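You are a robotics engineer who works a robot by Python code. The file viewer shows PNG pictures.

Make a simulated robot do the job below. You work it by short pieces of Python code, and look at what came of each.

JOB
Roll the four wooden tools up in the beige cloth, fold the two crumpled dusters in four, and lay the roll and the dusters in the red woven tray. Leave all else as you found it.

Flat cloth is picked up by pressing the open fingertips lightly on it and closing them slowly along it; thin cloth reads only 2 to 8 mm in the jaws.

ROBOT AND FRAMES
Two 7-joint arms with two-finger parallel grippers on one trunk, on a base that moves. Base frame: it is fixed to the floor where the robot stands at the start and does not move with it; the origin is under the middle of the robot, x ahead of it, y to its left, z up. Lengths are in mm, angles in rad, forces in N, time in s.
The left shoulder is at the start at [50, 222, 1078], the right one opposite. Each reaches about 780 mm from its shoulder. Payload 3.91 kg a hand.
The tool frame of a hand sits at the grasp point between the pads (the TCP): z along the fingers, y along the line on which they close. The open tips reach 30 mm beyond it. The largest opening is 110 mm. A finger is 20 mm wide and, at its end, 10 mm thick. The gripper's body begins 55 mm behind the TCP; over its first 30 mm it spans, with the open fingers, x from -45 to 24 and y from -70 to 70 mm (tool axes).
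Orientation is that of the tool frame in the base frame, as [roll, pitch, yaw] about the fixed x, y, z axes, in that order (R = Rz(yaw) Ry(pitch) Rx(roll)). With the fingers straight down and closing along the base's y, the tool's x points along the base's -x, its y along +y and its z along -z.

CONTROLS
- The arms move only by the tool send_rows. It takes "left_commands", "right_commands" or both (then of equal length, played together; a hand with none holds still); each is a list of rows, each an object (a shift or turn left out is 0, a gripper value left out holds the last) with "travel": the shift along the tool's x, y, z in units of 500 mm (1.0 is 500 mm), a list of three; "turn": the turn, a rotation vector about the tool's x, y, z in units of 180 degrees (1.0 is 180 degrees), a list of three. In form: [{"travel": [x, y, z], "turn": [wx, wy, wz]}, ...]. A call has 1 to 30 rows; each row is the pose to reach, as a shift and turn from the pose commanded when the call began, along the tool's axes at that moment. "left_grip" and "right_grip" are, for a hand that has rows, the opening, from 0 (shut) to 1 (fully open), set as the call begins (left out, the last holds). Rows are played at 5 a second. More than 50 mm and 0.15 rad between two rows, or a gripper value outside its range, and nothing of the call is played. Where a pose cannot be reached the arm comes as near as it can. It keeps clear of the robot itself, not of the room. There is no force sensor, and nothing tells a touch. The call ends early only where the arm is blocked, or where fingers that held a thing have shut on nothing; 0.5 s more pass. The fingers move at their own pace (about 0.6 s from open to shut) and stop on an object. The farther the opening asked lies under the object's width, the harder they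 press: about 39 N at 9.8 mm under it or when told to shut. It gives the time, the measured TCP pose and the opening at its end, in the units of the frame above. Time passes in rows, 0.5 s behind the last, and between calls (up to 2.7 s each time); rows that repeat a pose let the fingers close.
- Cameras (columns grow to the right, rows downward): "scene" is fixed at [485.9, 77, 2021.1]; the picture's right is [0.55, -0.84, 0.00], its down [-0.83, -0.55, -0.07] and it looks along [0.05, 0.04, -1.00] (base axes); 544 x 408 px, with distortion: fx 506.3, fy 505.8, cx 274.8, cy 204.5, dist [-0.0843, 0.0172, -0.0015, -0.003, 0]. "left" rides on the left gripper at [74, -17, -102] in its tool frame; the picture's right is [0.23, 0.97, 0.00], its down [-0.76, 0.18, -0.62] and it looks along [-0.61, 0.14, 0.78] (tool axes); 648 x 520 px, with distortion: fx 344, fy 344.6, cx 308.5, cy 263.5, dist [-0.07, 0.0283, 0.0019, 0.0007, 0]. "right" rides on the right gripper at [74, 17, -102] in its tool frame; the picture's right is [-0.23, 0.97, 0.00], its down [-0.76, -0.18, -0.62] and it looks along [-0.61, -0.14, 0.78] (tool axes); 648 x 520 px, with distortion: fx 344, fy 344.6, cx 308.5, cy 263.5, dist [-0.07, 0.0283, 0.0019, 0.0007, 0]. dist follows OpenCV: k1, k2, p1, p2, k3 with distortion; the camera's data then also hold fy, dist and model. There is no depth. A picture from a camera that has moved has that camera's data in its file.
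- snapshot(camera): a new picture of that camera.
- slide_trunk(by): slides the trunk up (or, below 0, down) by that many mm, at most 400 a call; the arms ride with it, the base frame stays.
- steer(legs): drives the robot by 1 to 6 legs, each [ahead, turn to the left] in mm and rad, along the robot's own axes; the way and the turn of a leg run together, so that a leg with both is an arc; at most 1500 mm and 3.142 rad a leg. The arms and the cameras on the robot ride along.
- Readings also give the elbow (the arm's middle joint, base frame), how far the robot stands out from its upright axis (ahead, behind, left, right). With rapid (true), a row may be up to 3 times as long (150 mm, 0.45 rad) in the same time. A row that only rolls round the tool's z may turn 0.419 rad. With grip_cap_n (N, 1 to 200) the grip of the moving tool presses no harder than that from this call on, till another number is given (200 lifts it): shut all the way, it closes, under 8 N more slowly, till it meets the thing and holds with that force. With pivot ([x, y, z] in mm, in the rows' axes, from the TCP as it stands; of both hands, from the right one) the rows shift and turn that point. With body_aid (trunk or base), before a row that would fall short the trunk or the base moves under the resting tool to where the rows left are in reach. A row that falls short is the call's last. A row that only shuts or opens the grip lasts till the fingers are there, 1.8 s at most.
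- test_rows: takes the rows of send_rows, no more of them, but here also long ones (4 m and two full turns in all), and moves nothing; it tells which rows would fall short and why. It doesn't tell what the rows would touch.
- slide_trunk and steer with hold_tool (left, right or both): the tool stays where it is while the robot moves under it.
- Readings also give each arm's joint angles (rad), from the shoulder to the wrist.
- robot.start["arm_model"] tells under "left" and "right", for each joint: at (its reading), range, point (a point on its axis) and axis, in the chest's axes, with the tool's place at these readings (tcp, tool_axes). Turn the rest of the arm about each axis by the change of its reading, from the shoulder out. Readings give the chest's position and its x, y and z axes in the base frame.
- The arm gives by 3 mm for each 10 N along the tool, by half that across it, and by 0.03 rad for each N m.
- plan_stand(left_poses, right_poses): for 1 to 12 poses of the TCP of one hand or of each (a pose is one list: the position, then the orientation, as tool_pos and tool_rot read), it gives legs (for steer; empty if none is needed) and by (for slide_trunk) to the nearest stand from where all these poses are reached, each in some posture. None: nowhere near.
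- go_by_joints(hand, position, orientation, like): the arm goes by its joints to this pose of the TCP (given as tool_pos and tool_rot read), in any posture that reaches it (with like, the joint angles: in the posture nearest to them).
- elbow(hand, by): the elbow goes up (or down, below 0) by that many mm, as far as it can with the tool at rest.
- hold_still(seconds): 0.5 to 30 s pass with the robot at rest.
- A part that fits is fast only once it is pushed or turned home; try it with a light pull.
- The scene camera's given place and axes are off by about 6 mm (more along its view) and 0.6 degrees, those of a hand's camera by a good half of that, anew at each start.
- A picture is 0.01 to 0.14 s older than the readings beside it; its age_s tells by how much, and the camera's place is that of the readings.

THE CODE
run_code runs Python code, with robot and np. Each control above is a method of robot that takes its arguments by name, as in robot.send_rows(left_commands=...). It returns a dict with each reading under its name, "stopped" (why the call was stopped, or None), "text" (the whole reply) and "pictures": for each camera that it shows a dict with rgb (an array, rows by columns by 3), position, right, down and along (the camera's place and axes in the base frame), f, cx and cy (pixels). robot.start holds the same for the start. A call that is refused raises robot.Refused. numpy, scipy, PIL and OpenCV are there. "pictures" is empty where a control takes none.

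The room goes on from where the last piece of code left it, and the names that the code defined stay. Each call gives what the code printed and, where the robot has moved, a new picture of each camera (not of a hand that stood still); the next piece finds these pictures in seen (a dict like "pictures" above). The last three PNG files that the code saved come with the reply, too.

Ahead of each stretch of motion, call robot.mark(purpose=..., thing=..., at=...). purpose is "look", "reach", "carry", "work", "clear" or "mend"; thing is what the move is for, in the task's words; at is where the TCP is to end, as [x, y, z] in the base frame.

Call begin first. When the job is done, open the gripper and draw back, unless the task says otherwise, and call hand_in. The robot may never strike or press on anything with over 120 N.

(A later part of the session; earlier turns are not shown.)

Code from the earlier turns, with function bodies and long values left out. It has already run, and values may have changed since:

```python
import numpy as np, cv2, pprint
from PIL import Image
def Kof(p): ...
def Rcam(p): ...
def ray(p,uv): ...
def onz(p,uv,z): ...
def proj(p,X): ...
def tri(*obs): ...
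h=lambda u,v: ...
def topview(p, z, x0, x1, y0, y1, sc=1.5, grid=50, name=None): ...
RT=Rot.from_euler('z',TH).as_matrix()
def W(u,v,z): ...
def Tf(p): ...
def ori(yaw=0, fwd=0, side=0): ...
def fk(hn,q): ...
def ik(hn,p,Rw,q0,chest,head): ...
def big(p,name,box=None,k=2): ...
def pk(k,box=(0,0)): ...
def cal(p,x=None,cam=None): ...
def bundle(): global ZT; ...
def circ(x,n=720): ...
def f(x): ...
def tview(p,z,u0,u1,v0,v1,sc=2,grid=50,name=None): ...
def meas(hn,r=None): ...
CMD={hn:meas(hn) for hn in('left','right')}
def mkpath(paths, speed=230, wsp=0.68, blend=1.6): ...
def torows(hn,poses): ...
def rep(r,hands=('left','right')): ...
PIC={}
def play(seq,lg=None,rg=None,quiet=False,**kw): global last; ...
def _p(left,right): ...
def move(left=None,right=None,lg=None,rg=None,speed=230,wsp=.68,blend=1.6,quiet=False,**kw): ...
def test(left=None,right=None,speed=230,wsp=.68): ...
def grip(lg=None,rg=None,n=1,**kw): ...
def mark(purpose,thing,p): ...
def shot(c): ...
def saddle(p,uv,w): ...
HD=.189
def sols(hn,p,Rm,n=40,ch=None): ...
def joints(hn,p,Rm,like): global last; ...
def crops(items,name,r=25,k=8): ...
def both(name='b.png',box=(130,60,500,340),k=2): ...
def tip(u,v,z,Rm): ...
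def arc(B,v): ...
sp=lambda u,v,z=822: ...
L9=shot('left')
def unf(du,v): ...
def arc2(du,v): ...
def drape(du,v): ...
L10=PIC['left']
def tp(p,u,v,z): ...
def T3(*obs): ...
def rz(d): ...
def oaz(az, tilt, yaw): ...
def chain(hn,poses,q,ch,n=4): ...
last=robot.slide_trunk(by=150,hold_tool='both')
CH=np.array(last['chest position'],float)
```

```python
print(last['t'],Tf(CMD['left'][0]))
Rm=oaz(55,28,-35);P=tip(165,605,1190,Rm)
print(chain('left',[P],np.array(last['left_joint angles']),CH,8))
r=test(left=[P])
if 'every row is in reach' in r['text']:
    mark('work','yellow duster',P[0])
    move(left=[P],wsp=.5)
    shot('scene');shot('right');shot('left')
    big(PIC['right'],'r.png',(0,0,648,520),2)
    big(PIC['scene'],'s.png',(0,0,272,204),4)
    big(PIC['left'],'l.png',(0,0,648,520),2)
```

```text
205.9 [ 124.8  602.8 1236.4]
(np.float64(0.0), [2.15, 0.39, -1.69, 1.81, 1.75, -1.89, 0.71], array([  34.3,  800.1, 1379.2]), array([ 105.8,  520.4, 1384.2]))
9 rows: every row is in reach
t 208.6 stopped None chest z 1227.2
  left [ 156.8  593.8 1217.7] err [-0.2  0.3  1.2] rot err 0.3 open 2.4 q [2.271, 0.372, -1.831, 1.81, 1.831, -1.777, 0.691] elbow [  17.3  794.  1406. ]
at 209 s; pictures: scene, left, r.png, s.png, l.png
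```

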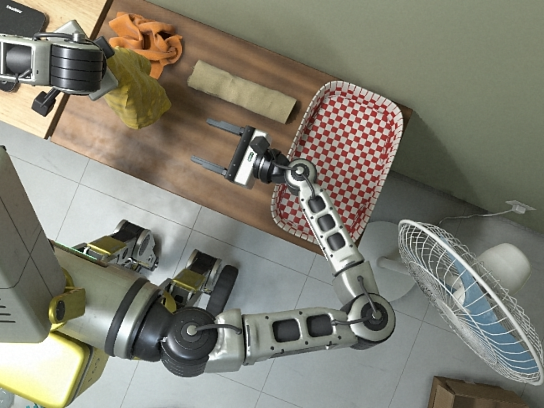

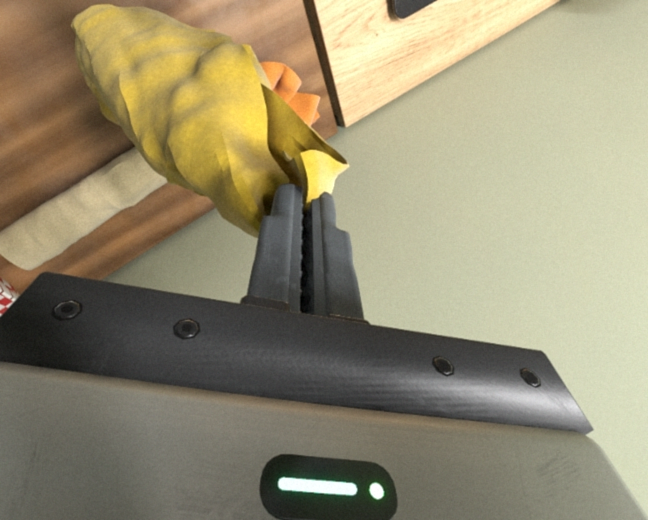

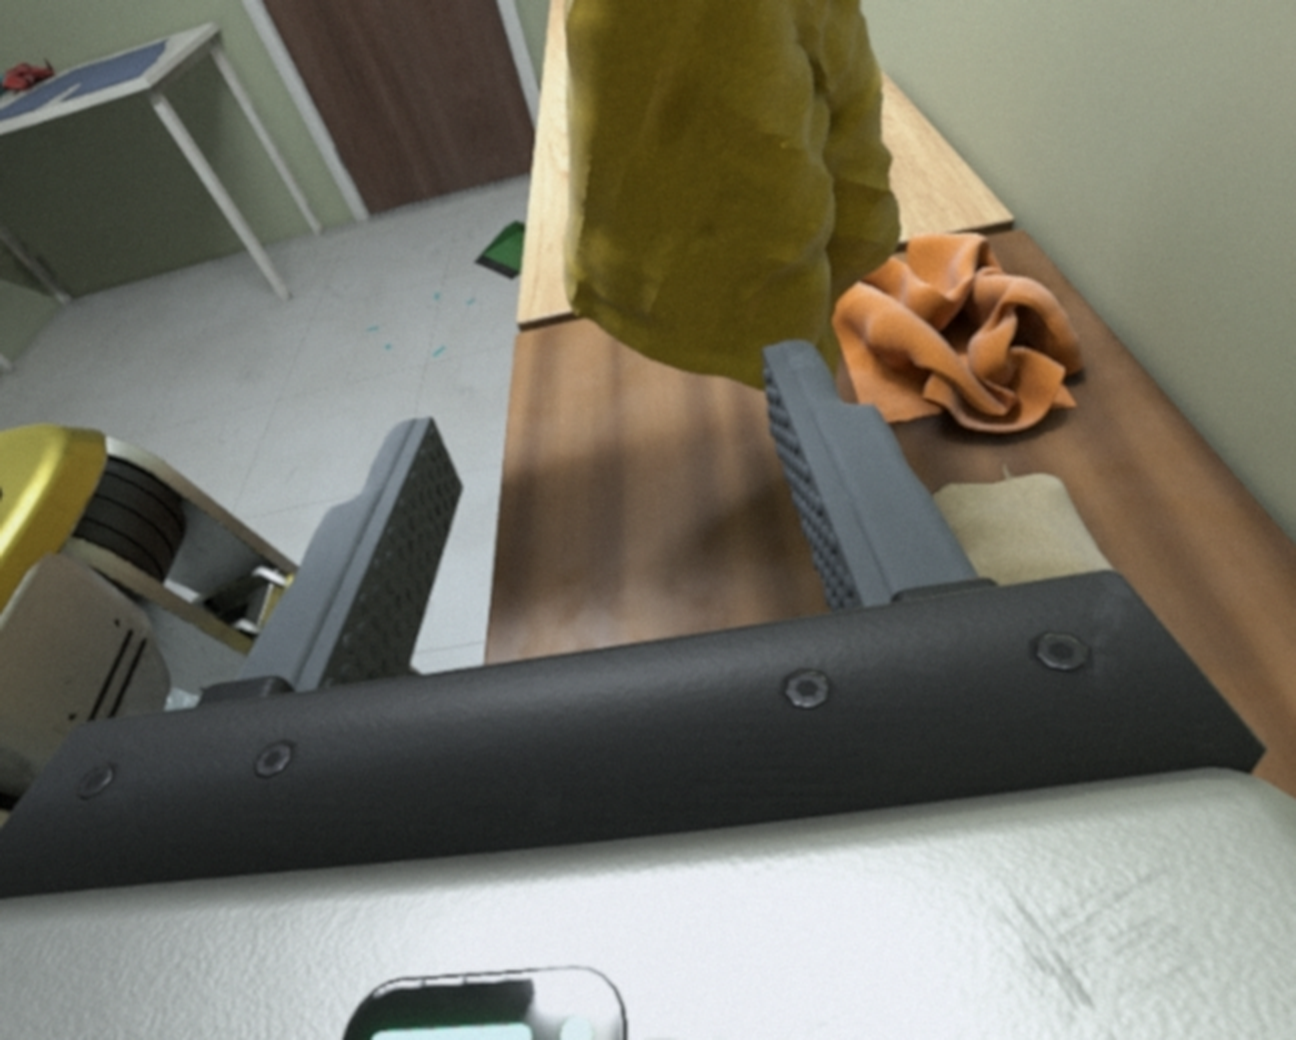

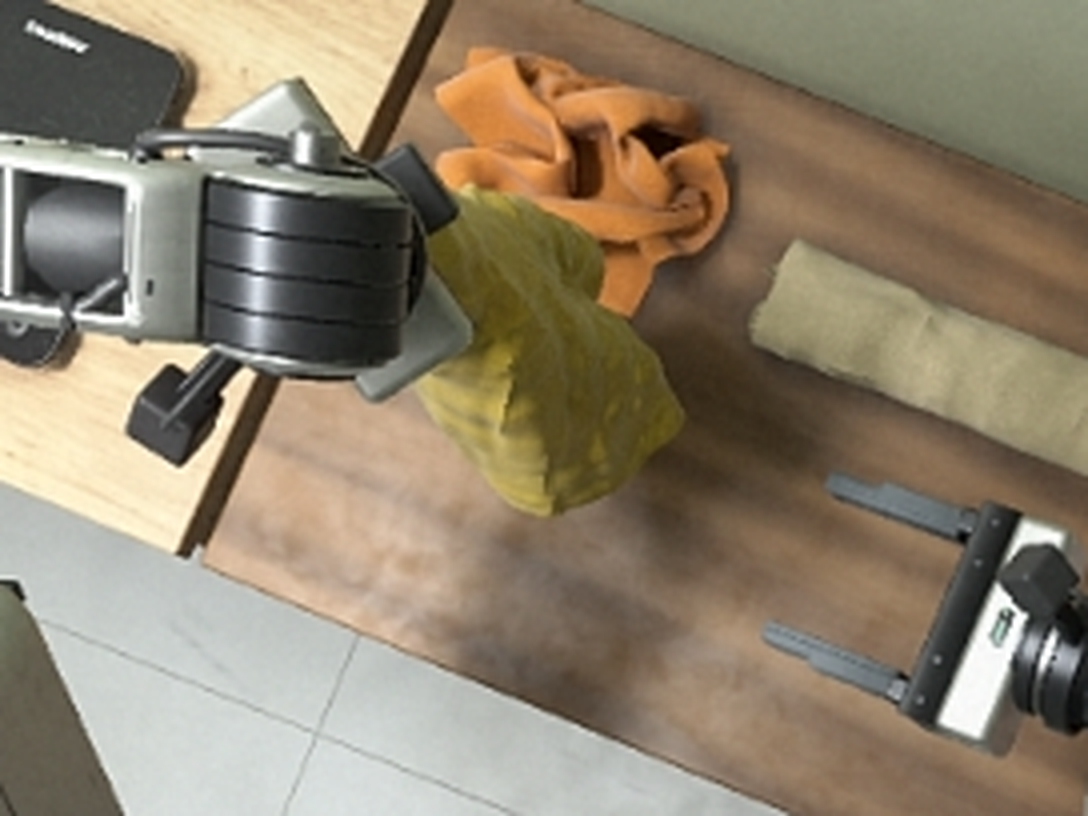

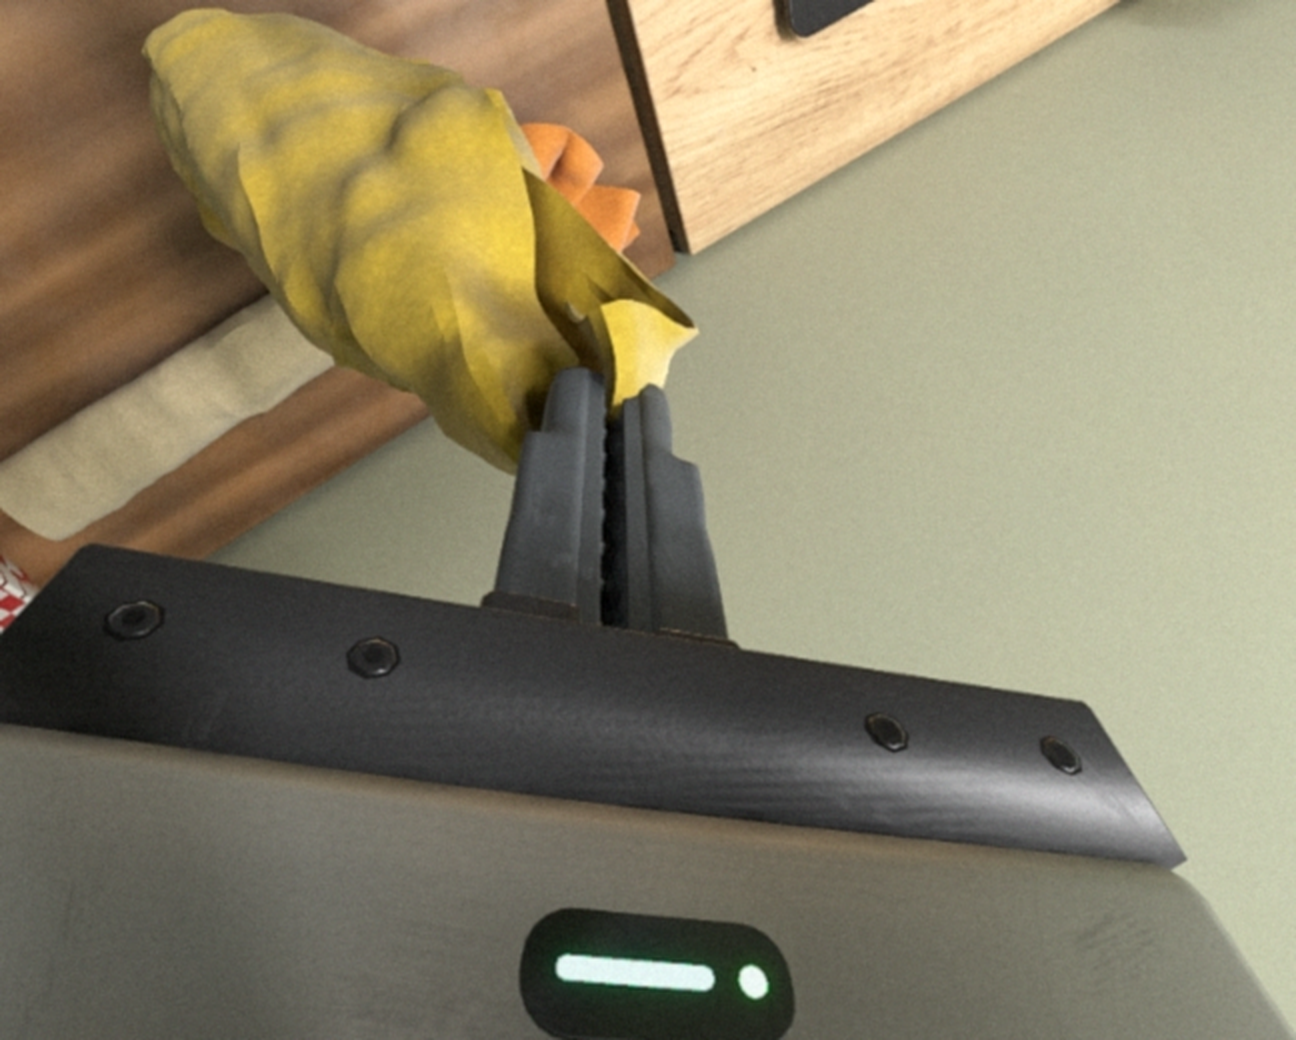

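```python
import os,glob
fs=sorted(glob.glob('/workdir/runs/start0/**/*',recursive=True),key=os.path.getmtime)
print(len(fs));print([os.path.basename(f) for f in fs[-45:]])
for nm in('L9','L10'):
    p=globals()[nm];print(nm,Tf(np.array(p['position'])),np.array(p['along'])@RT,np.array(p['right'])@RT)
big(L9,'a.png',(0,0,648,520),2);big(L10,'b.png',(0,0,648,520),2)
```

```text
571
['012_right.json', '020_right.png', '140_scene.json', '232_scene.json', '181_scene.json', '092_right.json', '133_right.png', '144_right.json', '157_left.png', '225_left.png', '187_right.png', '061_scene.png', '176_right.json', '001_scene.json', '259_left.png', '125_left.png', '119_left.json', '025_right.png', '168_right.png', '252_left.png', '000_right.json', '225_left.json', '008_right.png', '257_scene.json', '031_right.json', '012_scene.json', '069_right.png', '061_left.png', '085_scene.json', 'printed.txt', 's0.png', 'r0.png', 'topl.png', 's1.png', 'r1.png', 'l1.png', 'c.png', 'b.png', 'l2.png', 'top.png', 'l0.png', 'r.png', 's.png', 'l.png', 'pics']
L9 [   5.7  720.4 1051.5] [ 0.5 -0.3 -0.8] [ 0.5  0.8 -0. ]
L10 [ 130.6  719.8 1041.7] [ 0.2 -0.6 -0.8] [0.9 0.4 0. ]
at 209 s; pictures: a.png, b.png
```

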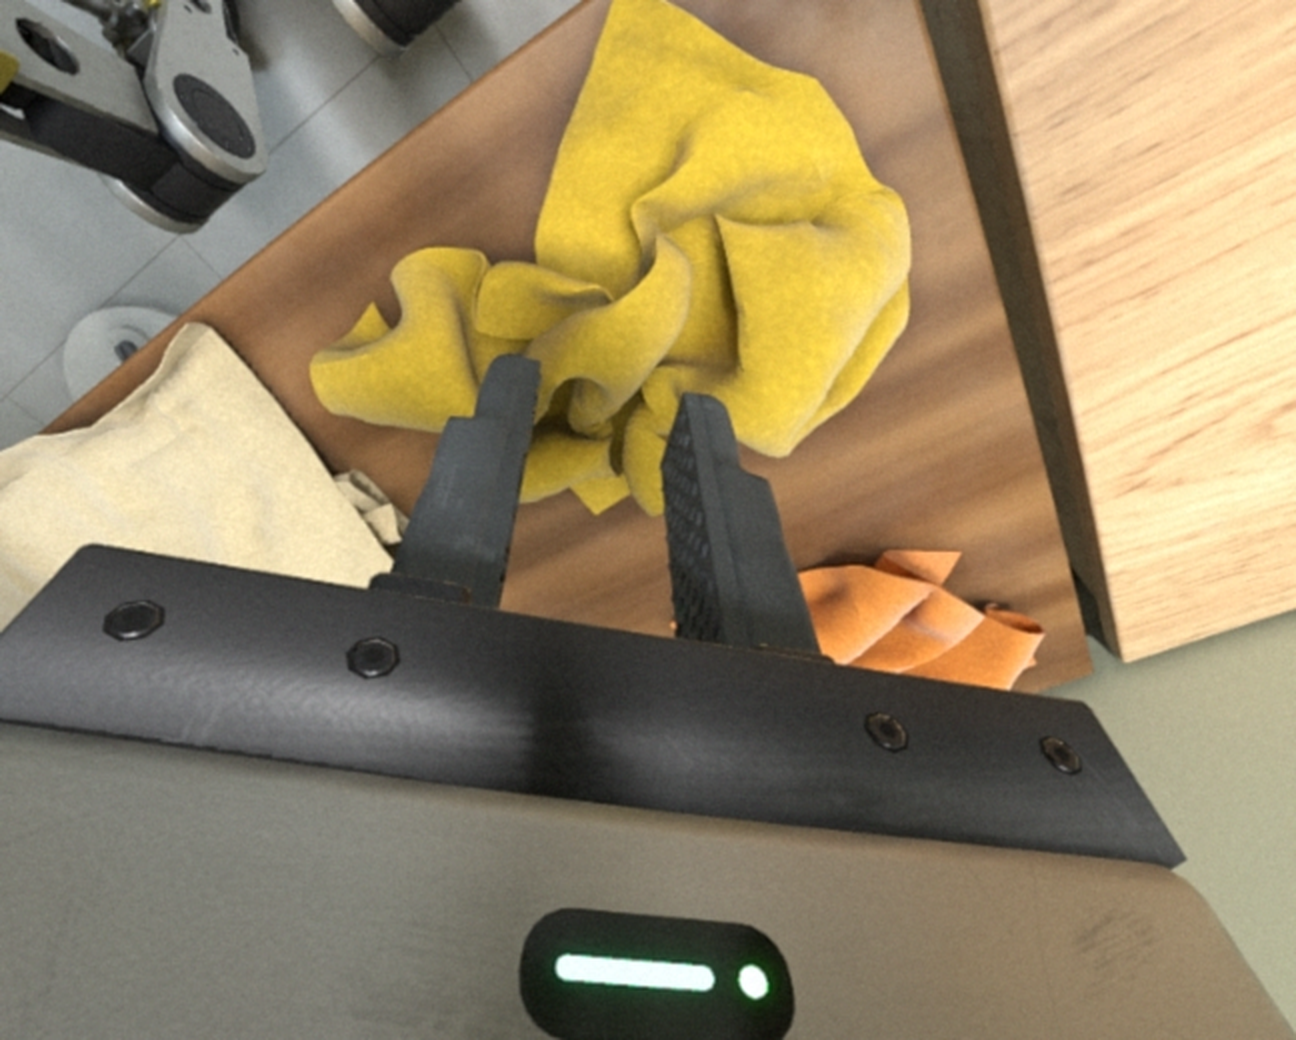

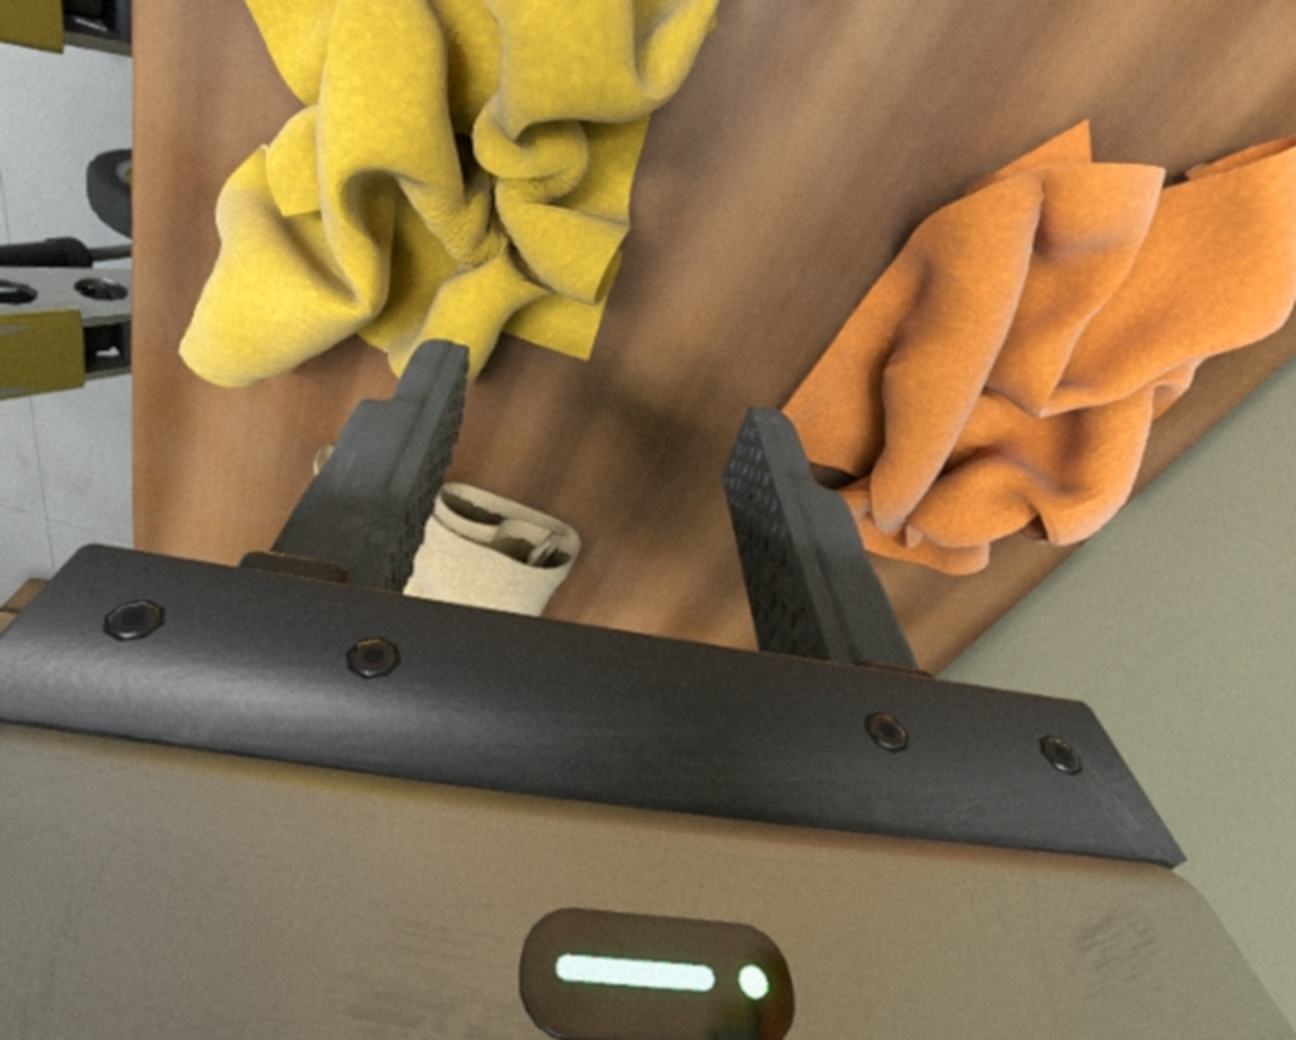

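```python
ls=sorted([f for f in fs if f.endswith('_left.png')],key=os.path.basename)[-16:]
print([os.path.basename(f) for f in ls])
ims=[];prev=None
for f in ls:
    a=np.array(Image.open(f).convert('RGB'))
    if prev is None or np.abs(a.astype(int)-prev).mean()>6:
        ims.append((os.path.basename(f),a))
    prev=a.astype(int)
print([n for n,a in ims])
ims=ims[-9:]
tiles=[np.array(Image.fromarray(a).crop((170,60,470,300)).resize((600,480),Image.LANCZOS)) for n,a in ims]
while len(tiles)%3: tiles.append(np.zeros_like(tiles[0]))
Image.fromarray(np.vstack([np.hstack(tiles[i:i+3]) for i in range(0,len(tiles),3)])).save('a.png')
```

```text
['225_left.png', '226_left.png', '228_left.png', '229_left.png', '231_left.png', '232_left.png', '234_left.png', '236_left.png', '237_left.png', '243_left.png', '244_left.png', '247_left.png', '252_left.png', '254_left.png', '259_left.png', '260_left.png']
['225_left.png', '228_left.png', '229_left.png', '231_left.png', '232_left.png', '234_left.png', '243_left.png', '247_left.png', '252_left.png', '259_left.png', '260_left.png']
at 209 s; pictures: a.png
```

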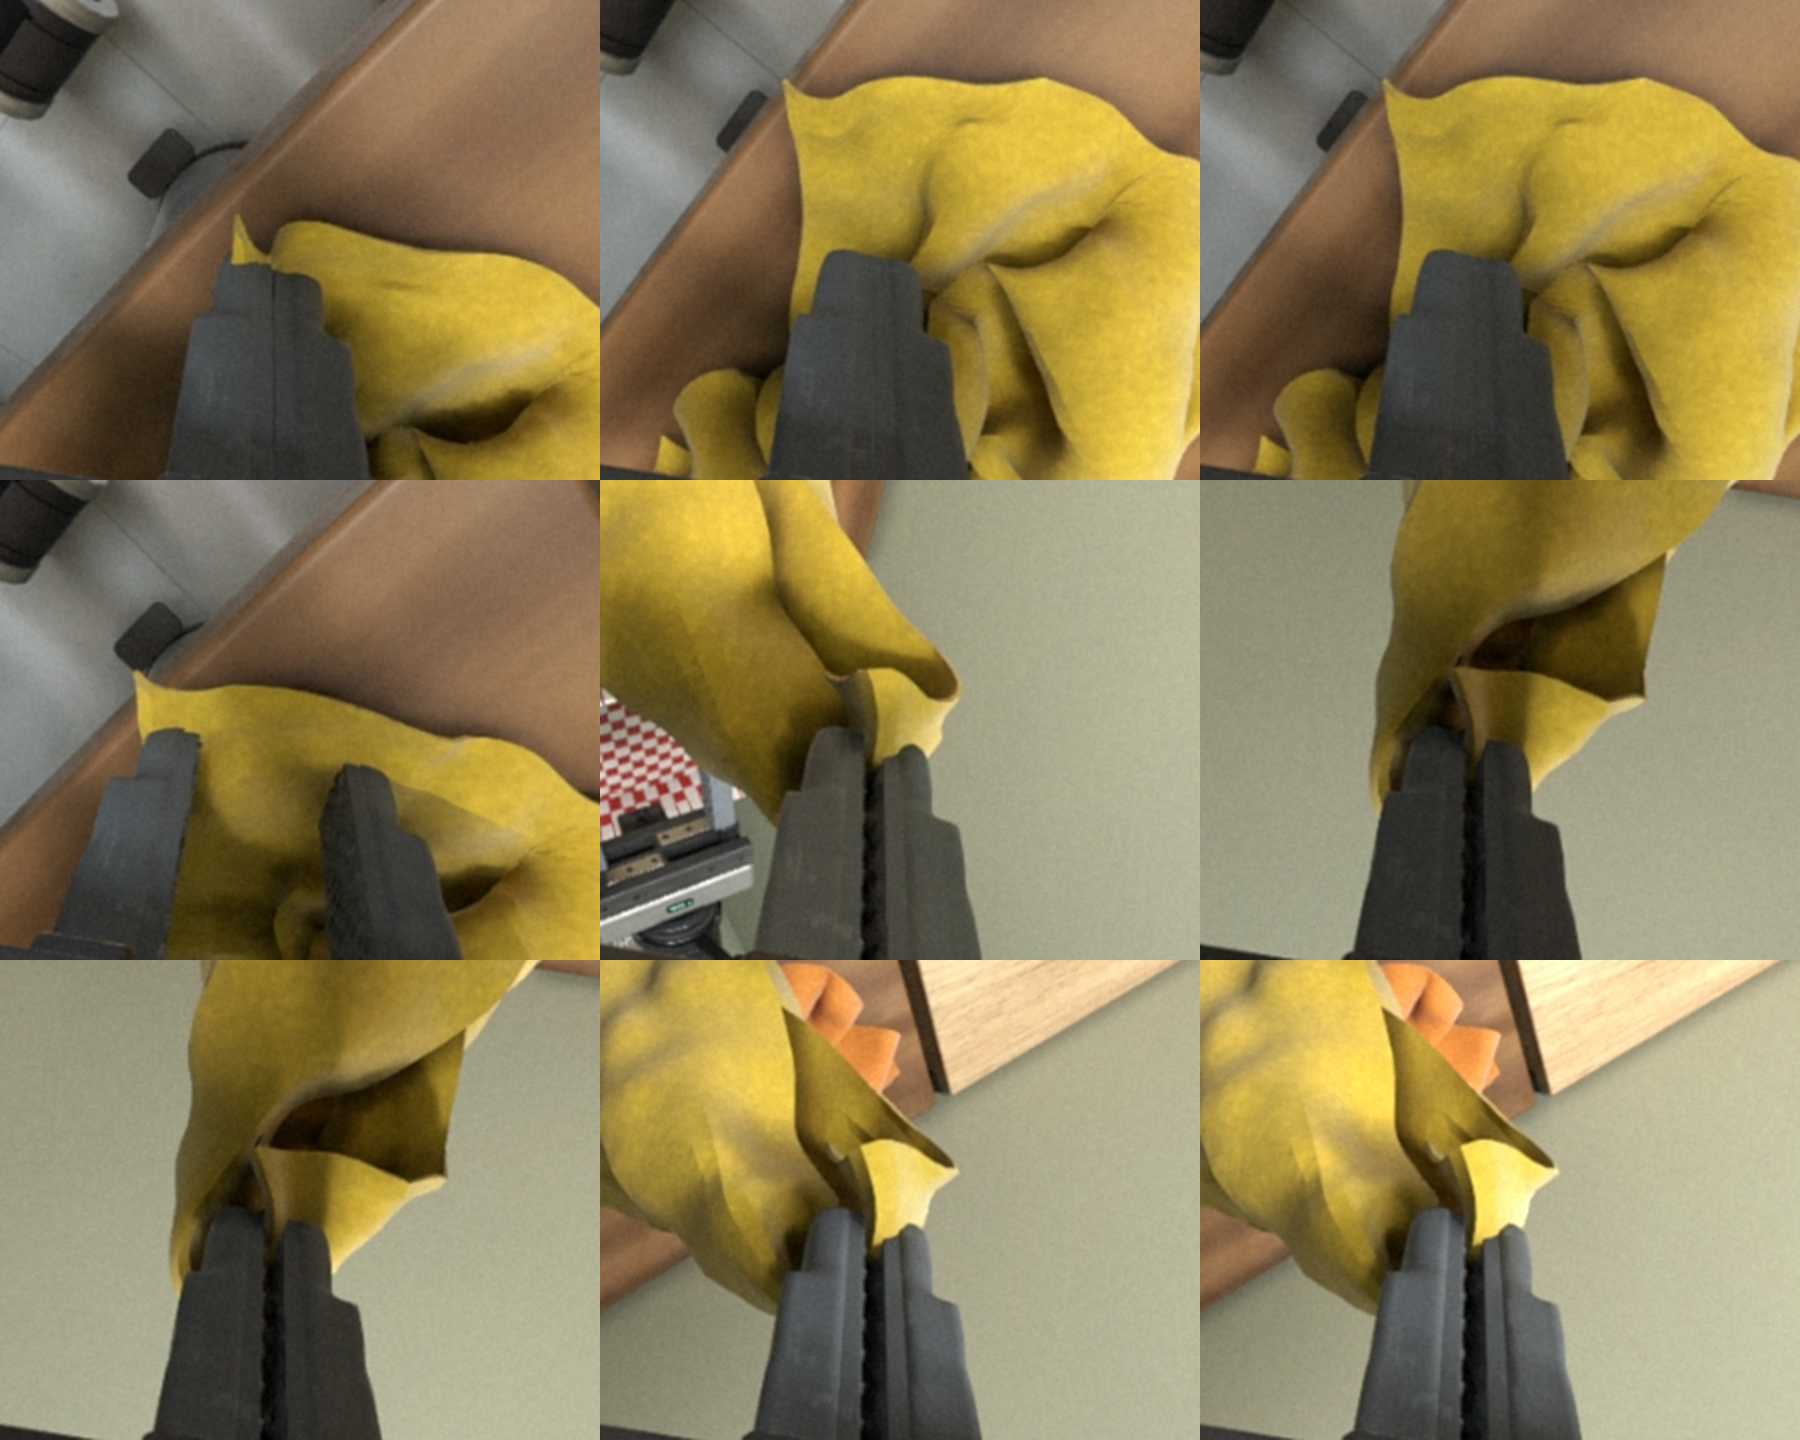

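```python
P=[tip(165,600,1200,oaz(55,16,-105)),tip(165,595,1210,oaz(55,6,-175)),tip(165,590,1215,oaz(55,0,-240))]
print(chain('left',P,np.array(last['left_joint angles']),CH,8))
r=test(left=P)
if 'every row is in reach' in r['text']:
    mark('work','yellow duster',P[-1][0])
    move(left=P,wsp=.72)
    shot('scene');shot('right');shot('left')
    big(PIC['right'],'r.png',(0,0,648,520),2)
    big(PIC['scene'],'s.png',(0,0,272,204),4)
    big(PIC['left'],'l.png',(0,0,648,520),2)
```

```text
(np.float64(1.9), [1.88, 0.49, -1.29, 1.6, 1.88, -1.98, -2.97], array([  53.1,  828.1, 1314.7]), array([ 165.,  590., 1435.]))
29 rows: left hand would fall short: row 25 (row 25: joint 3, 7 at its end (1 is at the shoulder); short by 1.0 mm and 0.122 rad; another posture of the arm reaches the last pose; with body_aid the robot looks for a place from which the rows are in reach)
at 210 s; pictures: scene
```

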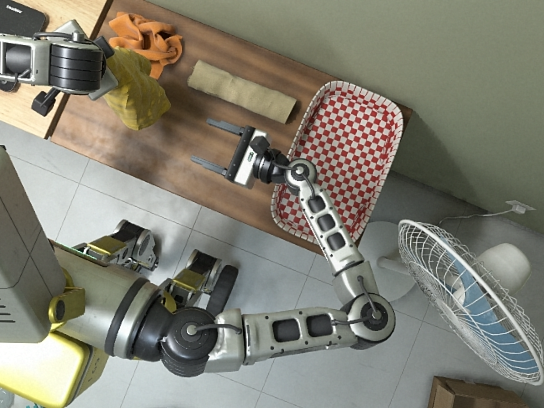

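```python
P=[tip(165,605,1195,oaz(55,16,-100)),tip(165,605,1200,oaz(55,6,-160)),tip(165,605,1205,oaz(55,0,-212))]
print(chain('left',P,np.array(last['left_joint angles']),CH,8))
r=test(left=P)
if 'every row is in reach' in r['text']:
    mark('work','yellow duster',P[-1][0])
    move(left=P,wsp=.72)
    shot('scene');shot('right');shot('left')
    big(PIC['right'],'r.png',(0,0,648,520),2)
    big(PIC['scene'],'s.png',(0,0,272,204),4)
    big(PIC['left'],'l.png',(0,0,648,520),2)
```

```text
(np.float64(0.0), [1.94, 0.56, -1.41, 1.63, 1.93, -1.9, -2.54], array([  40. ,  845.5, 1325.4]), array([ 165.,  605., 1425.]))
25 rows: every row is in reach
t 215.0 stopped None chest z 1227.0
  left [ 165.5  605.8 1236.2] err [0.5 0.8 1.2] rot err 0.2 open 2.3 q [2.023, 0.565, -1.513, 1.627, 1.981, -1.84, -2.566] elbow [  31.6  847.3 1342. ]
at 215 s; pictures: scene, left, r.png, s.png, l.png
```

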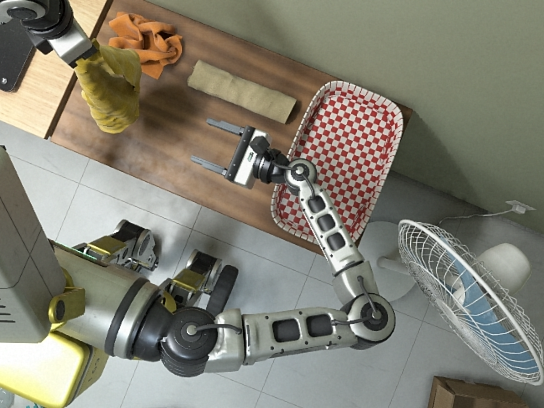

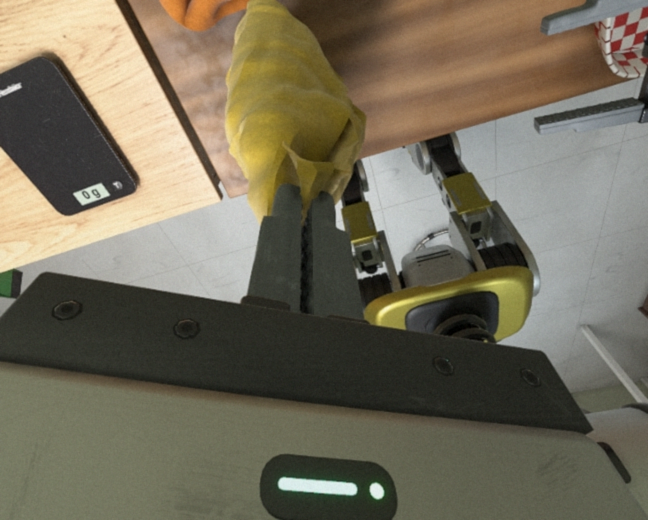

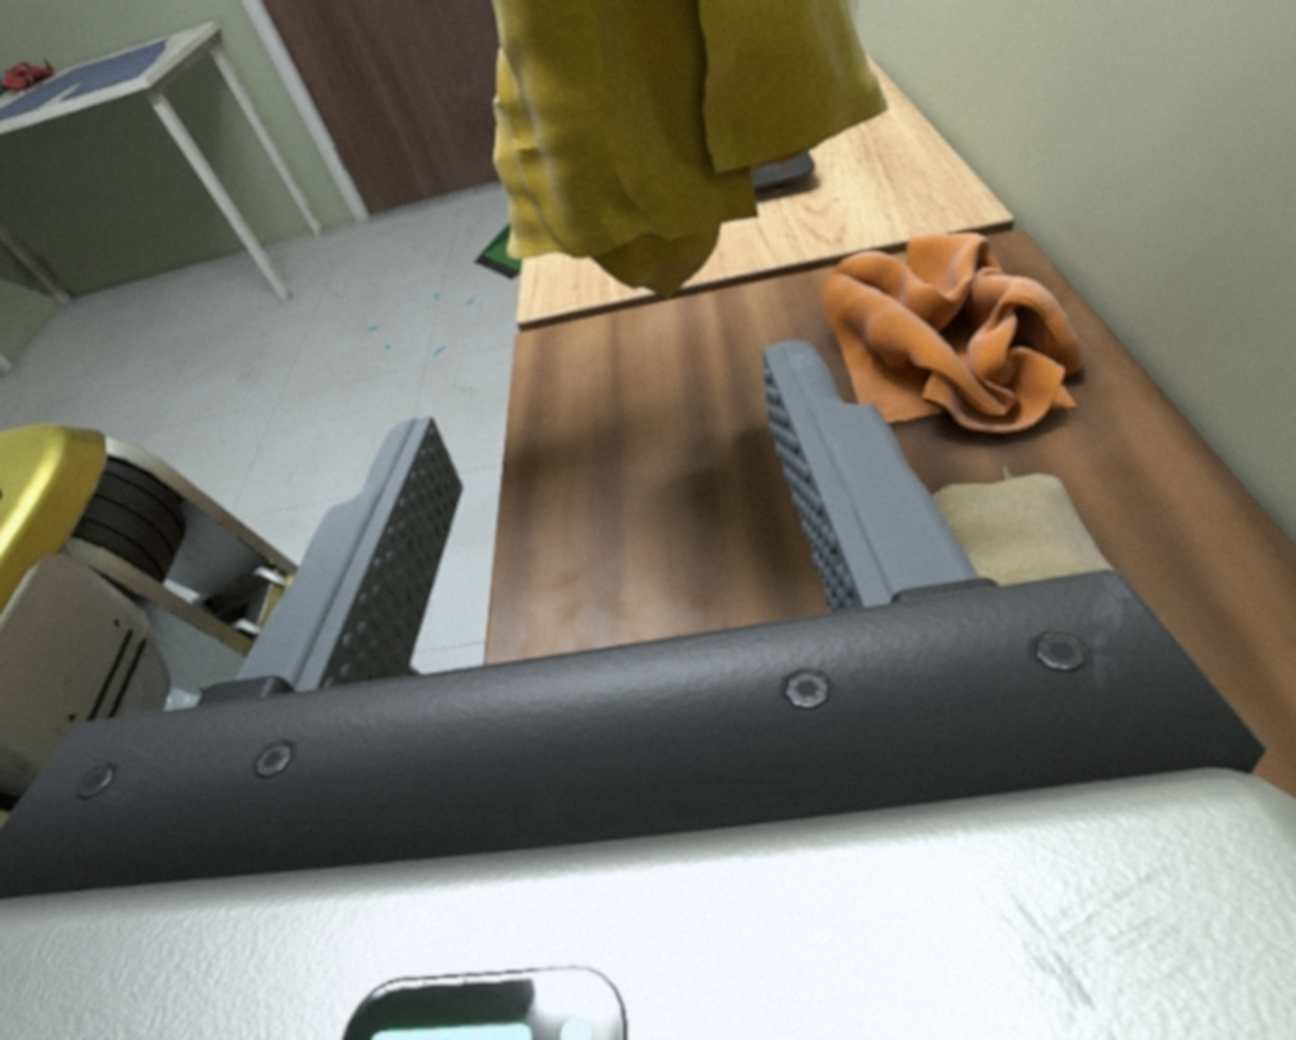

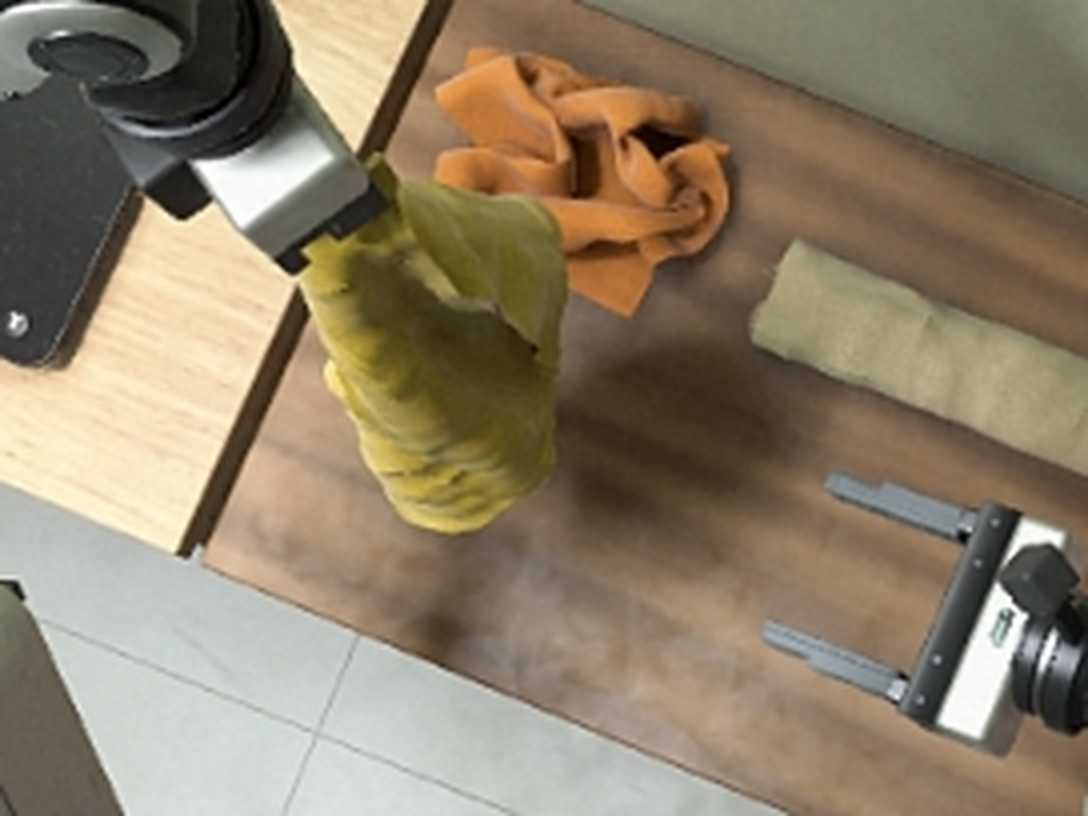

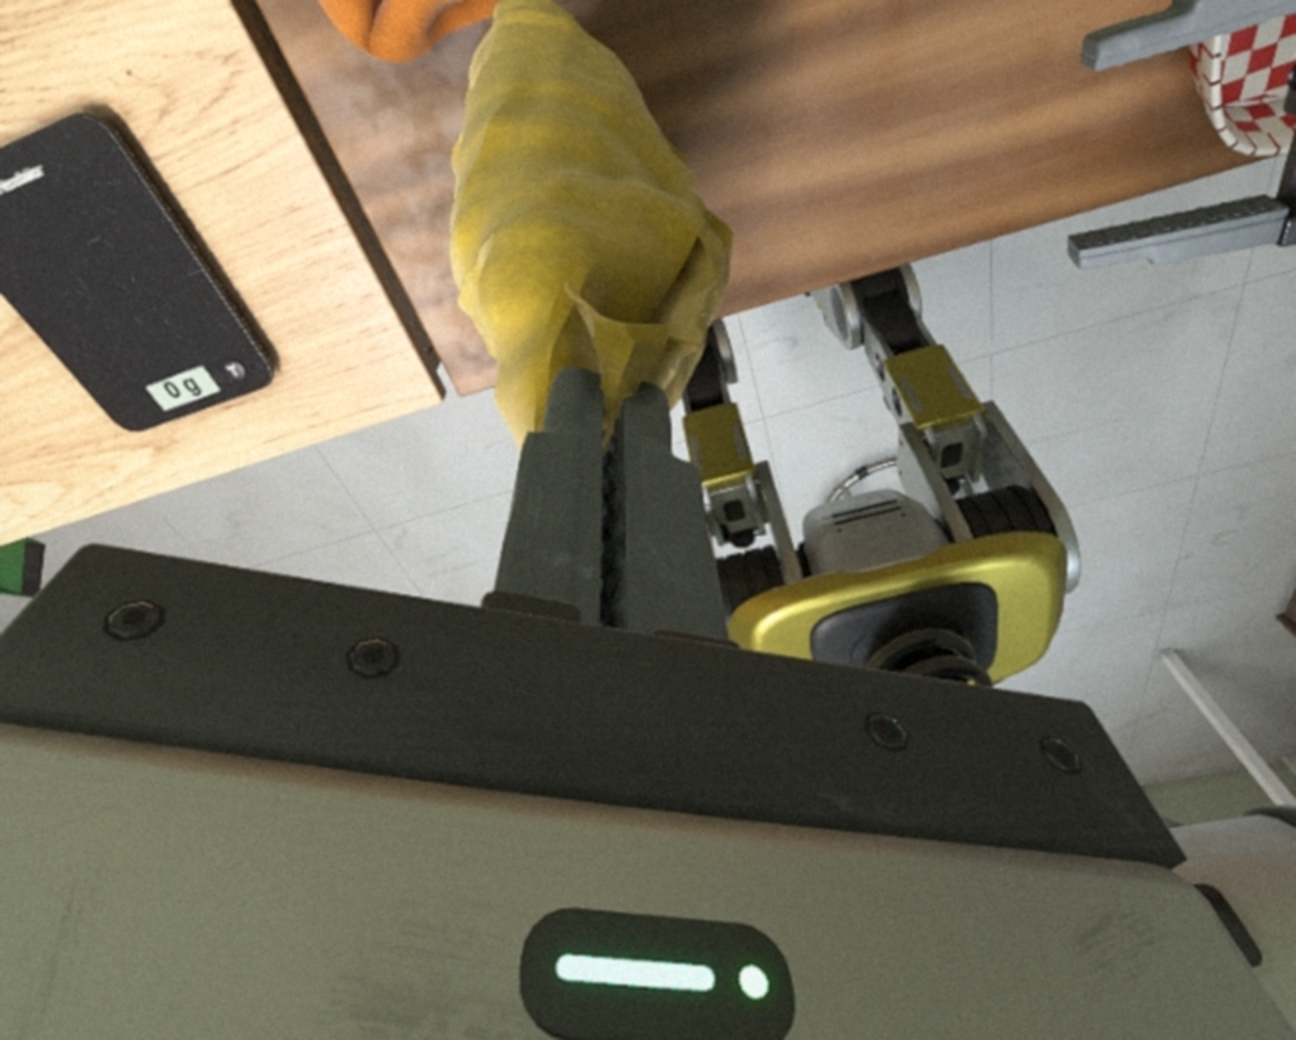

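```python
def avg(cam,n=6):
    ps=[shot(cam) for _ in range(n)];p=dict(ps[-1]);p['rgb']=np.mean([q['rgb'] for q in ps],0).round().astype(np.uint8);PIC[cam]=p;return p
def bigg(p,name,box,k,g=1.):
    a=(255*(p['rgb']/255.)**g).astype(np.uint8);im=Image.fromarray(a).crop(box)
    im.resize((im.width*k,im.height*k),Image.LANCZOS).save(name)
sA=avg('scene');rA=avg('right');lA=avg('left')
bigg(rA,'r.png',(230,0,460,160),6,.6)
bigg(sA,'s.png',(70,35,160,140),10,.8)
bigg(lA,'l.png',(210,0,390,200),5,.9)
```

```text
at 217 s; pictures: r.png, s.png, l.png
```

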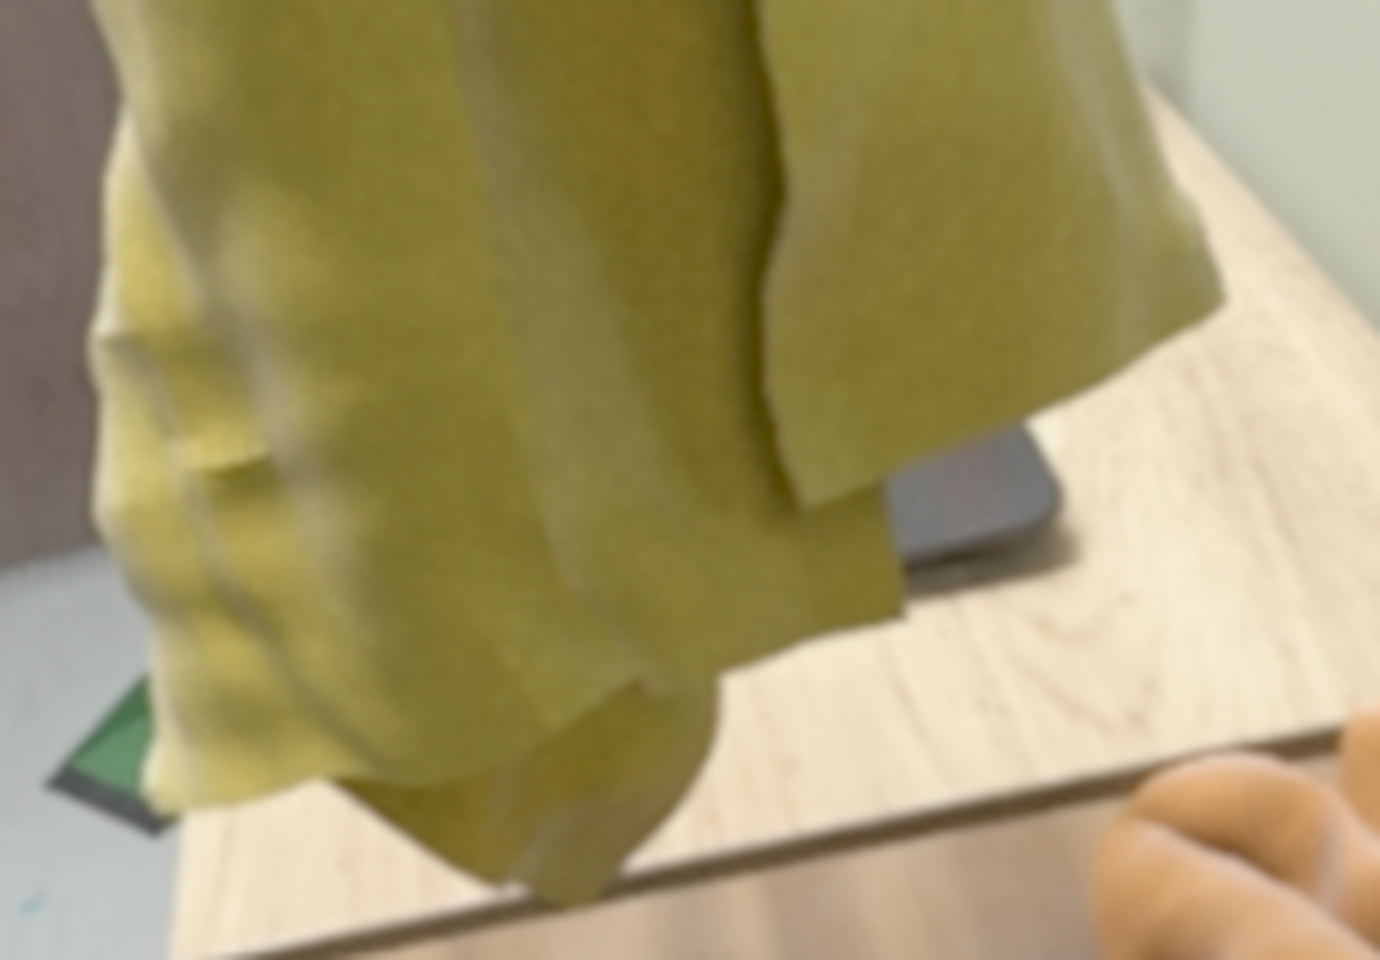

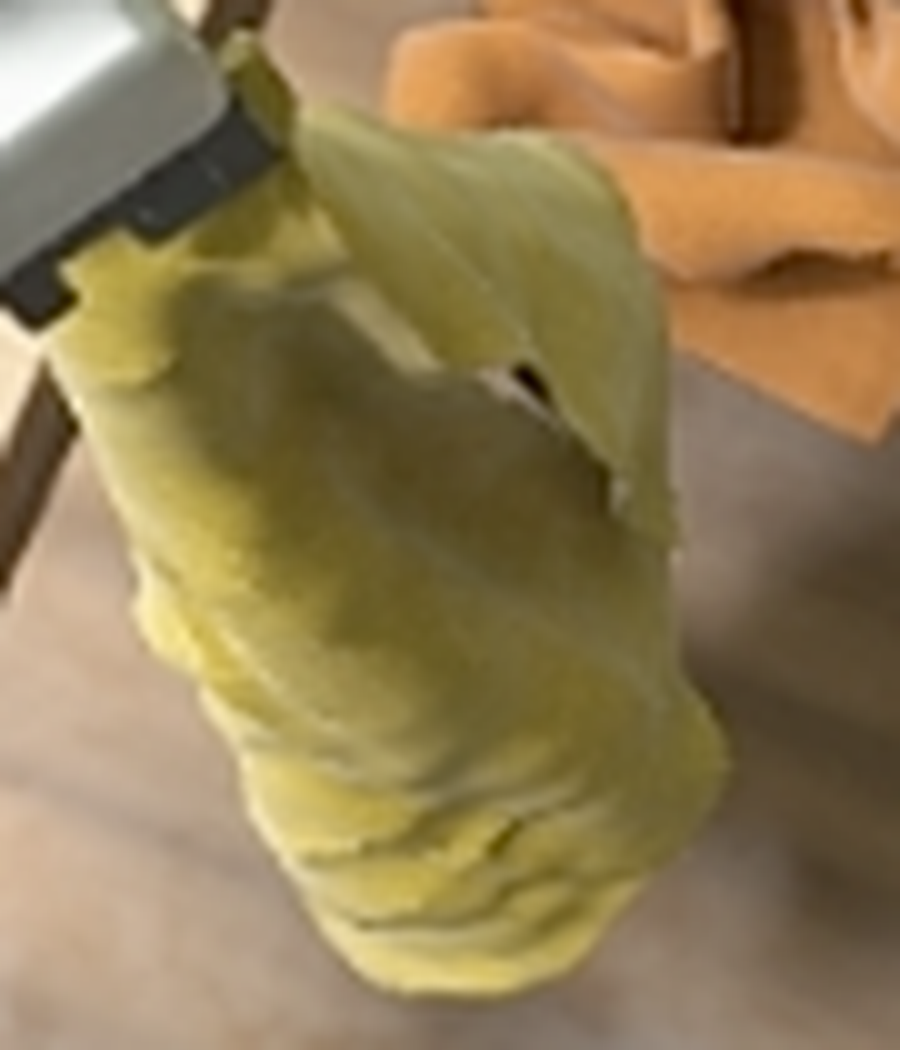

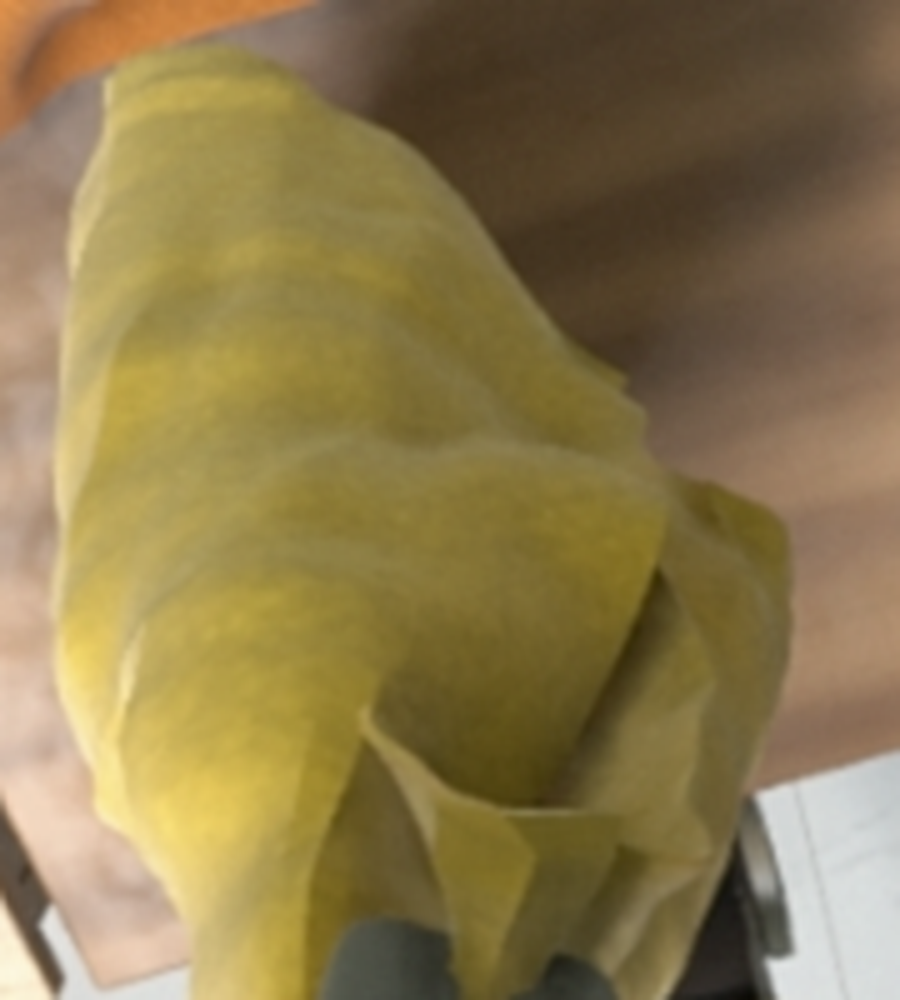

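```python
cs,cr,cl=cal(sA),cal(rA),cal(lA)
kr=pk(6,(230,0));ks=pk(10,(70,35));kl=pk(5,(210,0))
print('C r+s');T3((cr,kr(805,510)),(cs,ks(672,560)))
print('C r+l');T3((cr,kr(805,510)),(cl,kl(628,385)))
print('C all');Cc=T3((cr,kr(805,510)),(cl,kl(628,385)),(cs,ks(672,560)))
print('edge kink');T3((cr,kr(762,290)),(cs,ks(615,500)));T3((cr,kr(762,290)),(cl,kl(640,415)))
print('far bend');T3((cr,kr(1225,298)),(cs,ks(620,195)));T3((cr,kr(1225,298)),(cl,kl(230,45)))
# epipolar rays of right-camera features into scene/left
import PIL.ImageDraw as ID
def epi(src,uvs,dst,box,k,name,ds=np.arange(220,420,10),g=.8):
    a=(255*(dst['rgb']/255.)**g).astype(np.uint8);im=Image.fromarray(a).crop(box);im=im.resize((im.width*k,im.height*k),Image.LANCZOS);d=ID.Draw(im)
    for uv,col in zip(uvs,['red','blue','magenta','cyan','white','black']):
        o,dr=ray(src,uv)
        for t in ds:
            X=o+dr*t;x,y=proj(dst,X)[0];x=(x+.5-box[0])*k;y=(y+.5-box[1])*k
            d.ellipse((x-2,y-2,x+2,y+2),fill=col)
            if t%20==0: d.text((x+3,y),'%d'%t,fill=col)
    im.save(name)
F=[kr(805,510),kr(907,617),kr(1225,298),kr(575,905),kr(757,0),kr(1030,415)]
epi(cr,F,cs,(70,35,175,140),10,'s.png');epi(cr,F,cl,(210,0,420,200),5,'l.png')
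```

```text
C r+s
[167.6 574.2 996. ] [1.4, 1.4]
C r+l
[172.1 574.5 995.2] [3.1, 3.1]
C all
[170.2 574.8 994.2] [1.8, 4.8, 3.7]
edge kink
[ 168.2  580.4 1022.1] [0.9, 0.9]
[ 170.8  574.4 1023. ] [4.2, 4.2]
far bend
[235.1 616.4 993.6] [0.8, 0.8]
[242.1 623.5 990.3] [3.8, 3.8]
at 217 s; pictures: s.png, l.png
```

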